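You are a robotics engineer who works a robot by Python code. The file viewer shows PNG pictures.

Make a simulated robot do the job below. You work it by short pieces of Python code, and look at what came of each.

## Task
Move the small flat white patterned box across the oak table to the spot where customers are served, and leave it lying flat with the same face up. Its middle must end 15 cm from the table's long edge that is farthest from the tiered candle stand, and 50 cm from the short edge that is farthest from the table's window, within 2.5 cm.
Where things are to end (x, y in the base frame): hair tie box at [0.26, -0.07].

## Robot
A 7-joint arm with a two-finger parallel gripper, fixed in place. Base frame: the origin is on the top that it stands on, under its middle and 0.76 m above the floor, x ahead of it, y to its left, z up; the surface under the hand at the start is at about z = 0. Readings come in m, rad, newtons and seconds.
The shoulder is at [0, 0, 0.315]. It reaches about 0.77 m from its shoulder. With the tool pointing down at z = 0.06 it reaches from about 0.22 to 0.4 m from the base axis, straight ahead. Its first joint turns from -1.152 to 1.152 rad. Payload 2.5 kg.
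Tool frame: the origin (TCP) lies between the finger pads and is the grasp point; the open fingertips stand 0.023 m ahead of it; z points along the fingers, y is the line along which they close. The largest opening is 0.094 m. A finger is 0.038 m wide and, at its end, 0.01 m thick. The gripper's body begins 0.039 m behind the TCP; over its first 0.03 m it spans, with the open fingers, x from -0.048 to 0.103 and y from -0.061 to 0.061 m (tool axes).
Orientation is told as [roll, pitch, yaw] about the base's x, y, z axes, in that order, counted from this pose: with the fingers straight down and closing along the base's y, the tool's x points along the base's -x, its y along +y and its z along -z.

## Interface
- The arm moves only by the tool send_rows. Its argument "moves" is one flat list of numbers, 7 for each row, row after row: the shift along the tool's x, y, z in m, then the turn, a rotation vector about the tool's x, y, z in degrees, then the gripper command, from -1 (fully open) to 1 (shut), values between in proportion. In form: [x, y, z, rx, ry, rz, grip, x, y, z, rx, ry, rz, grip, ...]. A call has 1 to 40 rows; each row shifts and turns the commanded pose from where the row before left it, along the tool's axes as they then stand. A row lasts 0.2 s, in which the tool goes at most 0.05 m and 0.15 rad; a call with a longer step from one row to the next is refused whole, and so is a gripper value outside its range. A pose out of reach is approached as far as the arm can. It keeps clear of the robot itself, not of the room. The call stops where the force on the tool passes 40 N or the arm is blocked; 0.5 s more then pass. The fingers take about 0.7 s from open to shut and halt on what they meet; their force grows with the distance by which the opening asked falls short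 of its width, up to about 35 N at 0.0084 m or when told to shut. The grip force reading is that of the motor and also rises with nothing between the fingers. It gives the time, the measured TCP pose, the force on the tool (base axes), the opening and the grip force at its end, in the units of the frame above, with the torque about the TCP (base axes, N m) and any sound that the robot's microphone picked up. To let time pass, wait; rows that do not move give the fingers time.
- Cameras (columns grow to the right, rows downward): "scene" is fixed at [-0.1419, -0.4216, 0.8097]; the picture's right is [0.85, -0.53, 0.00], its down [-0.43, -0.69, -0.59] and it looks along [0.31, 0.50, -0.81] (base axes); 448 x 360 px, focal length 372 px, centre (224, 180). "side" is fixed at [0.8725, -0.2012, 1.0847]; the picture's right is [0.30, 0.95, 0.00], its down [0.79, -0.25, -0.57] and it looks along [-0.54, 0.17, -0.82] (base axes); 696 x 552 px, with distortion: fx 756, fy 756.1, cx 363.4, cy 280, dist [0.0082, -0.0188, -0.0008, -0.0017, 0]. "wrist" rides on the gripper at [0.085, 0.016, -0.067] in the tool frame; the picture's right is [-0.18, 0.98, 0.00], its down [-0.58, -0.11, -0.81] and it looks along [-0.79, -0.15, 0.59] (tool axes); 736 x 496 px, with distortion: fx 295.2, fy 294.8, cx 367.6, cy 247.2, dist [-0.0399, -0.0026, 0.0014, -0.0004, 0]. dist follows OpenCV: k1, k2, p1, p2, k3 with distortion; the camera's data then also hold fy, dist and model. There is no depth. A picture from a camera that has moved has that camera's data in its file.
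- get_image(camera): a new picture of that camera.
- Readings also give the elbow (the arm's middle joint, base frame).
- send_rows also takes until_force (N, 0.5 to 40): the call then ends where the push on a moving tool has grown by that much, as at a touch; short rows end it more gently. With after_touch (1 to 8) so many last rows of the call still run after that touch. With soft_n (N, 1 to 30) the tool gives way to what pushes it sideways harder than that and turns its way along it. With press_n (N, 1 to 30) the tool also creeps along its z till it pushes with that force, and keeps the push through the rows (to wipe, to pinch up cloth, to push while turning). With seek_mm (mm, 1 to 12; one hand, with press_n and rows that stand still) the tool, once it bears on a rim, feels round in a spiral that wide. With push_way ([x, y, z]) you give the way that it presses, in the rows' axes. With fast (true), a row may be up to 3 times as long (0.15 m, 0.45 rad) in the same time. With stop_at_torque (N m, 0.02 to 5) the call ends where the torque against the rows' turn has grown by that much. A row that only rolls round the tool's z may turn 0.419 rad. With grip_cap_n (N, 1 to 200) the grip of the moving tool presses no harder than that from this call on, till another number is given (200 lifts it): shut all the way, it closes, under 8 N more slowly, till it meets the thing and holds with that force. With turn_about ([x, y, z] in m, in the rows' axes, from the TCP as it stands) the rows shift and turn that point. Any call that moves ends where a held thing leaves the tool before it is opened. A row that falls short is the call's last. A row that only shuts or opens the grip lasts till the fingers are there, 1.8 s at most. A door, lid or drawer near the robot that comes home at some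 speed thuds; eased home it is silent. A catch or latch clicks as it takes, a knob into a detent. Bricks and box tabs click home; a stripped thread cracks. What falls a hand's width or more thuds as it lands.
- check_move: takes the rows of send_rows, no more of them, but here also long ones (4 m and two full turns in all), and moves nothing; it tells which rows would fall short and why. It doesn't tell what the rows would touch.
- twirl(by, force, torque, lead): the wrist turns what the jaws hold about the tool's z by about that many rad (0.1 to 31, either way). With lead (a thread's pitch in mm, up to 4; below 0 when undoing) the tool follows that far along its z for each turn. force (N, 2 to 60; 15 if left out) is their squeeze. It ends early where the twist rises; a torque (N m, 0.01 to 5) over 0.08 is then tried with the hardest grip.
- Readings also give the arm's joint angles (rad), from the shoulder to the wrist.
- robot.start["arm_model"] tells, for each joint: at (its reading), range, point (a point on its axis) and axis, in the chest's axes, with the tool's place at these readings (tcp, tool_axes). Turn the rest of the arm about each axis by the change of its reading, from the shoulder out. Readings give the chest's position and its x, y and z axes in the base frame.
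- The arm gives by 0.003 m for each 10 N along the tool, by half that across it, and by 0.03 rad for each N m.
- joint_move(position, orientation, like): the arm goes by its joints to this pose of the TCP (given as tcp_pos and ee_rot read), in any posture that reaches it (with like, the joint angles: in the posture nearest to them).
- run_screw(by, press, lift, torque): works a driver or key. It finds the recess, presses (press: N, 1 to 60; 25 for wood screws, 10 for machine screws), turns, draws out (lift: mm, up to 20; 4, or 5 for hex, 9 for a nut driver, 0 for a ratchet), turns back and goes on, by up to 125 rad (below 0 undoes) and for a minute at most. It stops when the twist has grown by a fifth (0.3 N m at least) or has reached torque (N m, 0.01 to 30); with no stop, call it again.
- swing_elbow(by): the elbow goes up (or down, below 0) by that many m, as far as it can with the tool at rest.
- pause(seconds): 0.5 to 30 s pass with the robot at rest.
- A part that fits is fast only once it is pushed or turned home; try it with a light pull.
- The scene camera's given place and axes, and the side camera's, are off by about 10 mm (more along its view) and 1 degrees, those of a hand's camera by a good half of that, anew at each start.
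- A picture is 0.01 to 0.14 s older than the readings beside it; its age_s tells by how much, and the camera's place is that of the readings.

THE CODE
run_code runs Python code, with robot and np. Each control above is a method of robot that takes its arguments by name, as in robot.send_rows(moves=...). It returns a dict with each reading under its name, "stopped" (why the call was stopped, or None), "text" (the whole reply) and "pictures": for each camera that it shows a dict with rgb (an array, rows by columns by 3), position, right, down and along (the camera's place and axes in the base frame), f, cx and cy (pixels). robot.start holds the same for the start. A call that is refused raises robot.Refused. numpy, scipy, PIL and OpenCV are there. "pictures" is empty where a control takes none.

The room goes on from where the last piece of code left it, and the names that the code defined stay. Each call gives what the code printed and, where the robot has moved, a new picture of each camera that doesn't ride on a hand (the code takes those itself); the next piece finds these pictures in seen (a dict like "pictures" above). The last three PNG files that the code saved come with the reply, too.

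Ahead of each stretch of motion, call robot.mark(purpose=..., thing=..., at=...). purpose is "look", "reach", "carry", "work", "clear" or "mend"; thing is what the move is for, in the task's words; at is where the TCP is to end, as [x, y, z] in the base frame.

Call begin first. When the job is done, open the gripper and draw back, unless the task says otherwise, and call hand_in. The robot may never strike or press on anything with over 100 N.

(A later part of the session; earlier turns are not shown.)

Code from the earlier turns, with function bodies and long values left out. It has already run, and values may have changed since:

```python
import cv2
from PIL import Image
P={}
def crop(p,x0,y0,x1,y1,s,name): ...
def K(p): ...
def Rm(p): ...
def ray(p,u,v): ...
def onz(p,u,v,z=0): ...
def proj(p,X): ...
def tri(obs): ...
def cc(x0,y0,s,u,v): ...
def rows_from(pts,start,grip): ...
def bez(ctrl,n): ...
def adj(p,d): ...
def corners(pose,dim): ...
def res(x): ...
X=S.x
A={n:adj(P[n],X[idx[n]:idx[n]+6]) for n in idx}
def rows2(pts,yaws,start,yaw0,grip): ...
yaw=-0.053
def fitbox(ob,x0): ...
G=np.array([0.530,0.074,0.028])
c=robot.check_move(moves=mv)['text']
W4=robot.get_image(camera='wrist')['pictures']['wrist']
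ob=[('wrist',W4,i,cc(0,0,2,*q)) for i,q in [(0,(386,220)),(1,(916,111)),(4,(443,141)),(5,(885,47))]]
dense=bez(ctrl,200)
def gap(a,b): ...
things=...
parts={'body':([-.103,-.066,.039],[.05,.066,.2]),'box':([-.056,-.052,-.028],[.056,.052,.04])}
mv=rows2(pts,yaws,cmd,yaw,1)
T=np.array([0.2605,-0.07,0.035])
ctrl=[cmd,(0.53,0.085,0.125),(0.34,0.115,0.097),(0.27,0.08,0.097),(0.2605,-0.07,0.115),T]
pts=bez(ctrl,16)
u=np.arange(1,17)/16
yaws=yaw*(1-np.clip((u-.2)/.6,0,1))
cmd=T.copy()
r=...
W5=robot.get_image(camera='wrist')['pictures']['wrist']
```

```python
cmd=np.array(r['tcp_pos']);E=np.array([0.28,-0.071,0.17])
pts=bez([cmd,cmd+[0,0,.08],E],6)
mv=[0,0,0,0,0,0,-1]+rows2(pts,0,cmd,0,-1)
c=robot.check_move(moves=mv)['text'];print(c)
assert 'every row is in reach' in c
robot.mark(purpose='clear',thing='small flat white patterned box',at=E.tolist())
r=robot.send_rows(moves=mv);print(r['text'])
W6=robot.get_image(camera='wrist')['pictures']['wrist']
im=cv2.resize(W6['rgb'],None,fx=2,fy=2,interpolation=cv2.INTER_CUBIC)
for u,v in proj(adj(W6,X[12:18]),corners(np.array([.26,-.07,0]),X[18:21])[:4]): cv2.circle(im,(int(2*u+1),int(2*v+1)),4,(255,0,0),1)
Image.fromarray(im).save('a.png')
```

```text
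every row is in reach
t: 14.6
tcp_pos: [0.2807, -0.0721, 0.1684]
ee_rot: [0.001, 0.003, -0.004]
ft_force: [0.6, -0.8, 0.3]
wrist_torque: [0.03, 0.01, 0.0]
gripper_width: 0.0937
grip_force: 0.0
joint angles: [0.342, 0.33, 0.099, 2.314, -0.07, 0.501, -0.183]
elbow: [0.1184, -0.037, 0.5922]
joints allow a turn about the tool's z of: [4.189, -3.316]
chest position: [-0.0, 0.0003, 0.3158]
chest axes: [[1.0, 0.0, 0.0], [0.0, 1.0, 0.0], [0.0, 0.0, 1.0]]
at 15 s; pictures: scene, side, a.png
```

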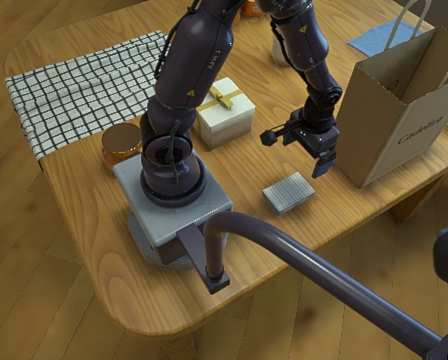

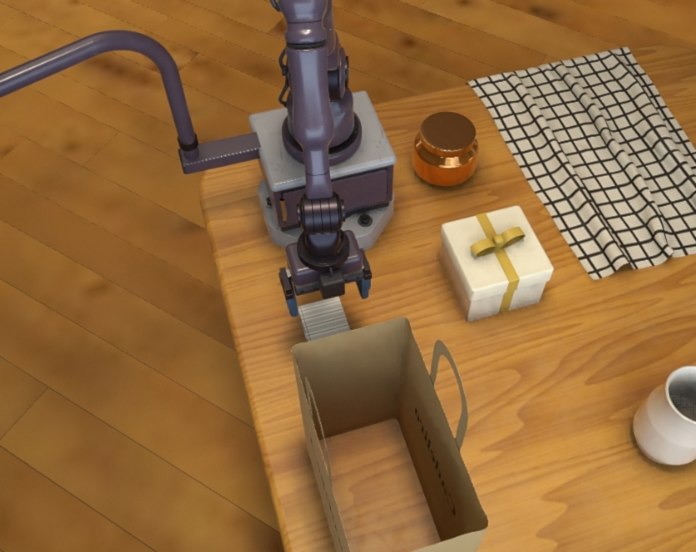

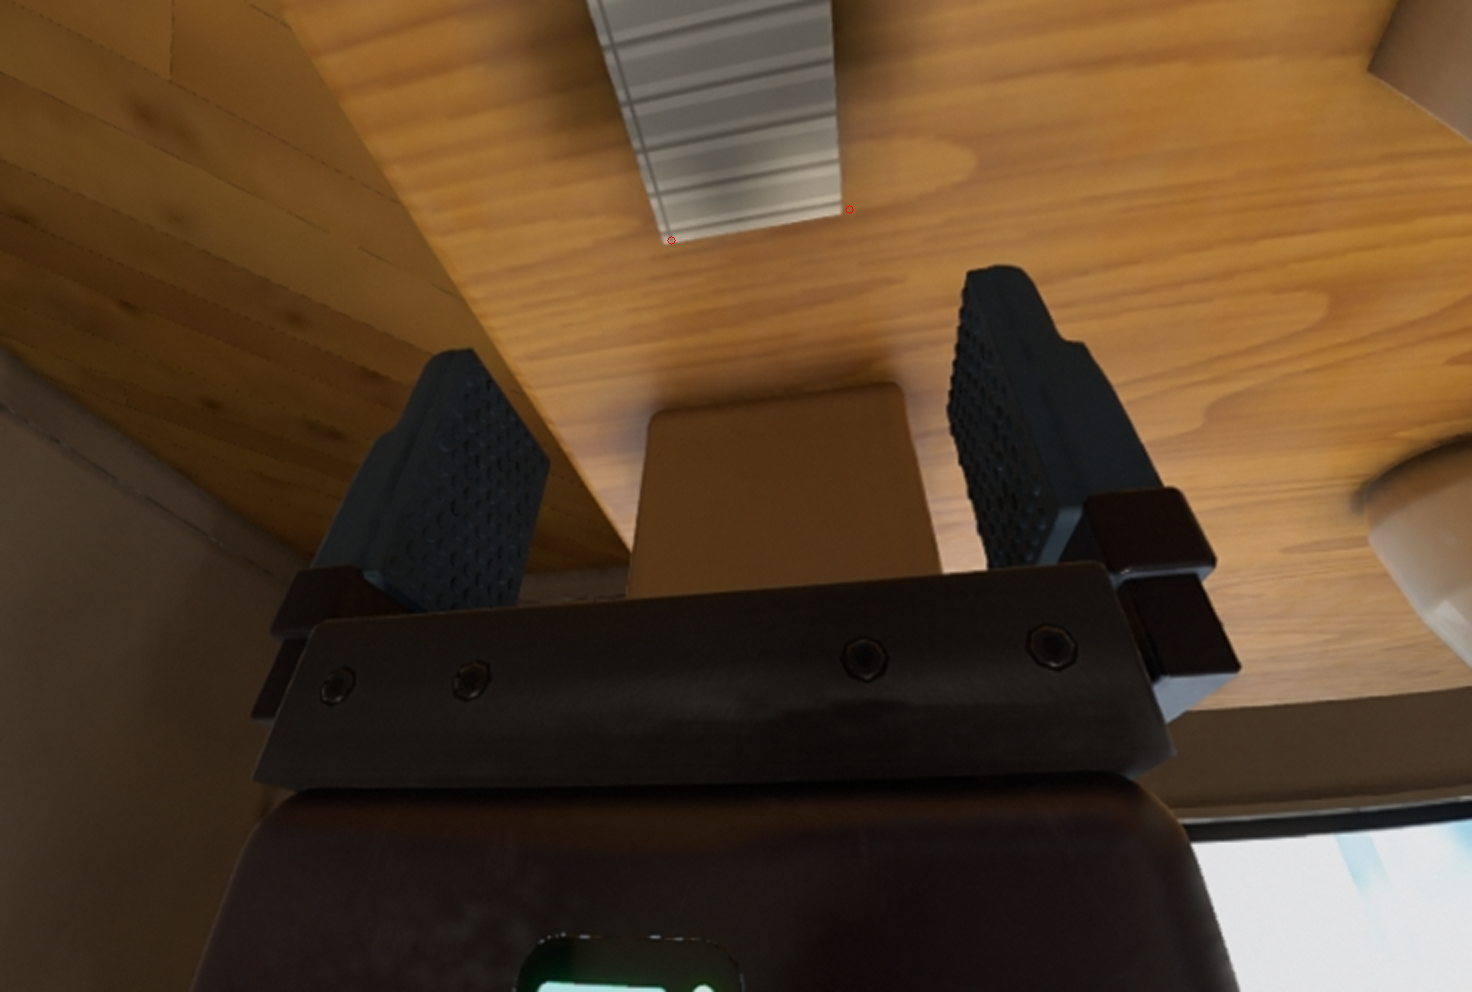

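```python
robot.pause(seconds=1.0)
F={c:robot.get_image(camera=c)['pictures'][c] for c in ['scene','side','wrist']}
g=lambda p: cv2.cvtColor(p['rgb'],cv2.COLOR_RGB2GRAY).astype(np.float32)
print('box shift px',cv2.phaseCorrelate(g(W6)[0:135,285:435].copy(),g(F['wrist'])[0:135,285:435].copy()))
print(fitbox([('wrist',W6,3,cc(0,0,2,664,244)),('wrist',W6,2,cc(0,0,2,843,213))],[.26,-.07,0]))
w=adj(W6,X[12:18]);print('long edge',onz(w,280/2,5/2,-.004),onz(w,470/2,308/2,-.004))
Image.fromarray(np.hstack([F['side']['rgb'],cv2.absdiff(F['side']['rgb'],P['side']['rgb'])])).save('a.png')
Image.fromarray(np.hstack([F['scene']['rgb'],cv2.absdiff(F['scene']['rgb'],P['scene']['rgb'])])).resize((1344,540)).save('b.png')
```

```text
box shift px ((-0.233105830275548, 0.8505579925833473), 0.9828422067901235)
(array([ 0.2608, -0.0729,  0.0011]), array([ 0.4934, -0.1546, -0.4705,  0.0276]))
long edge [ 0.218  -0.2175 -0.004 ] [ 0.3454 -0.2185 -0.004 ]
at 16 s; pictures: scene, side, a.png, b.png
```

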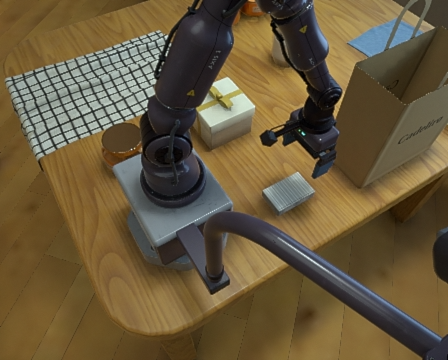

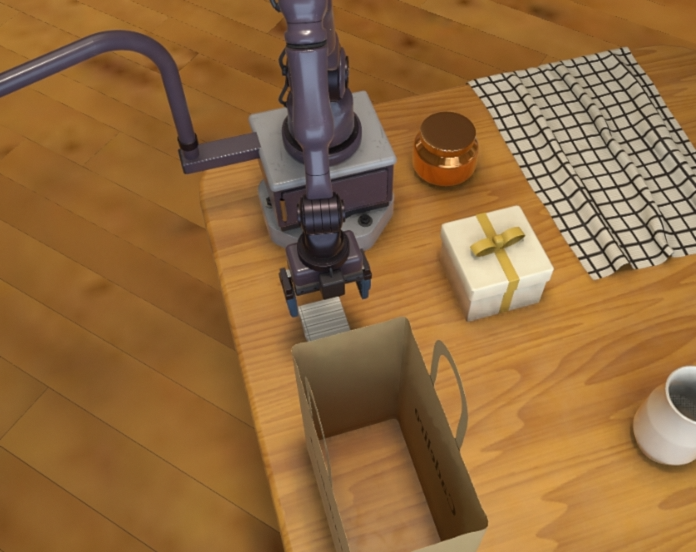

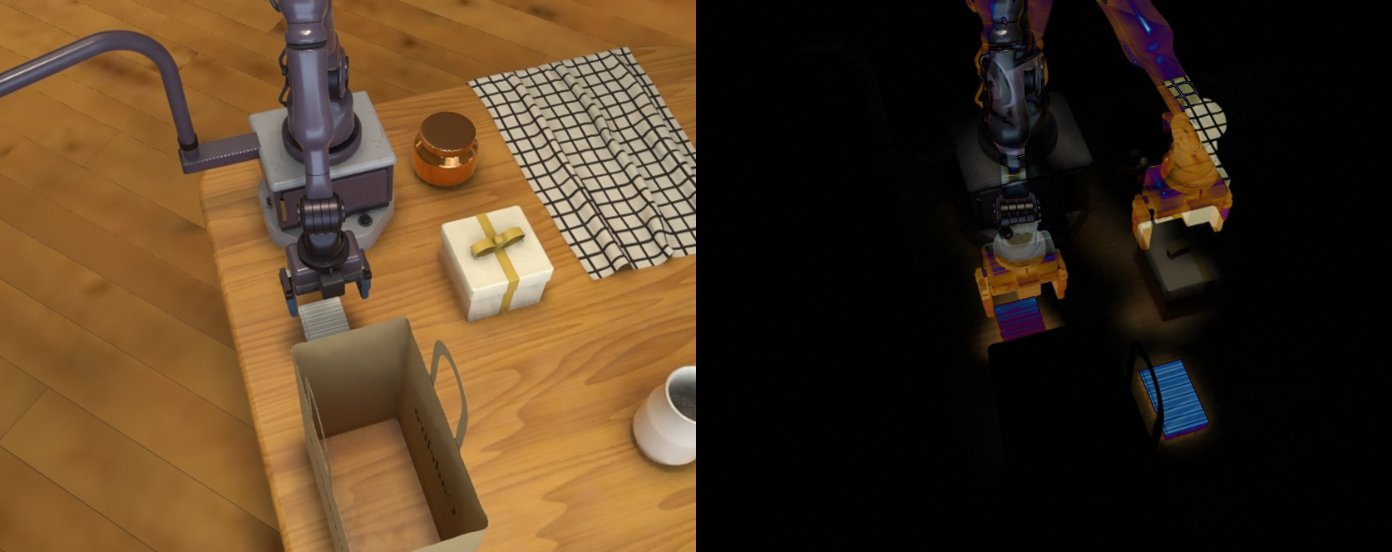

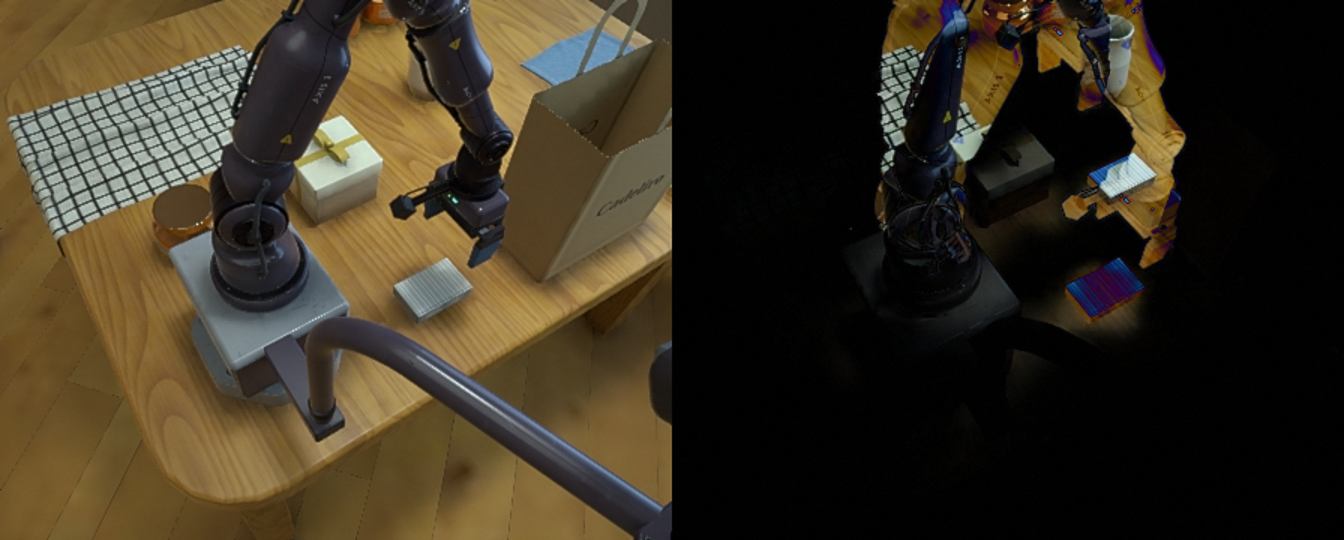

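Request:
hand_in()

```text
Handed in.
```

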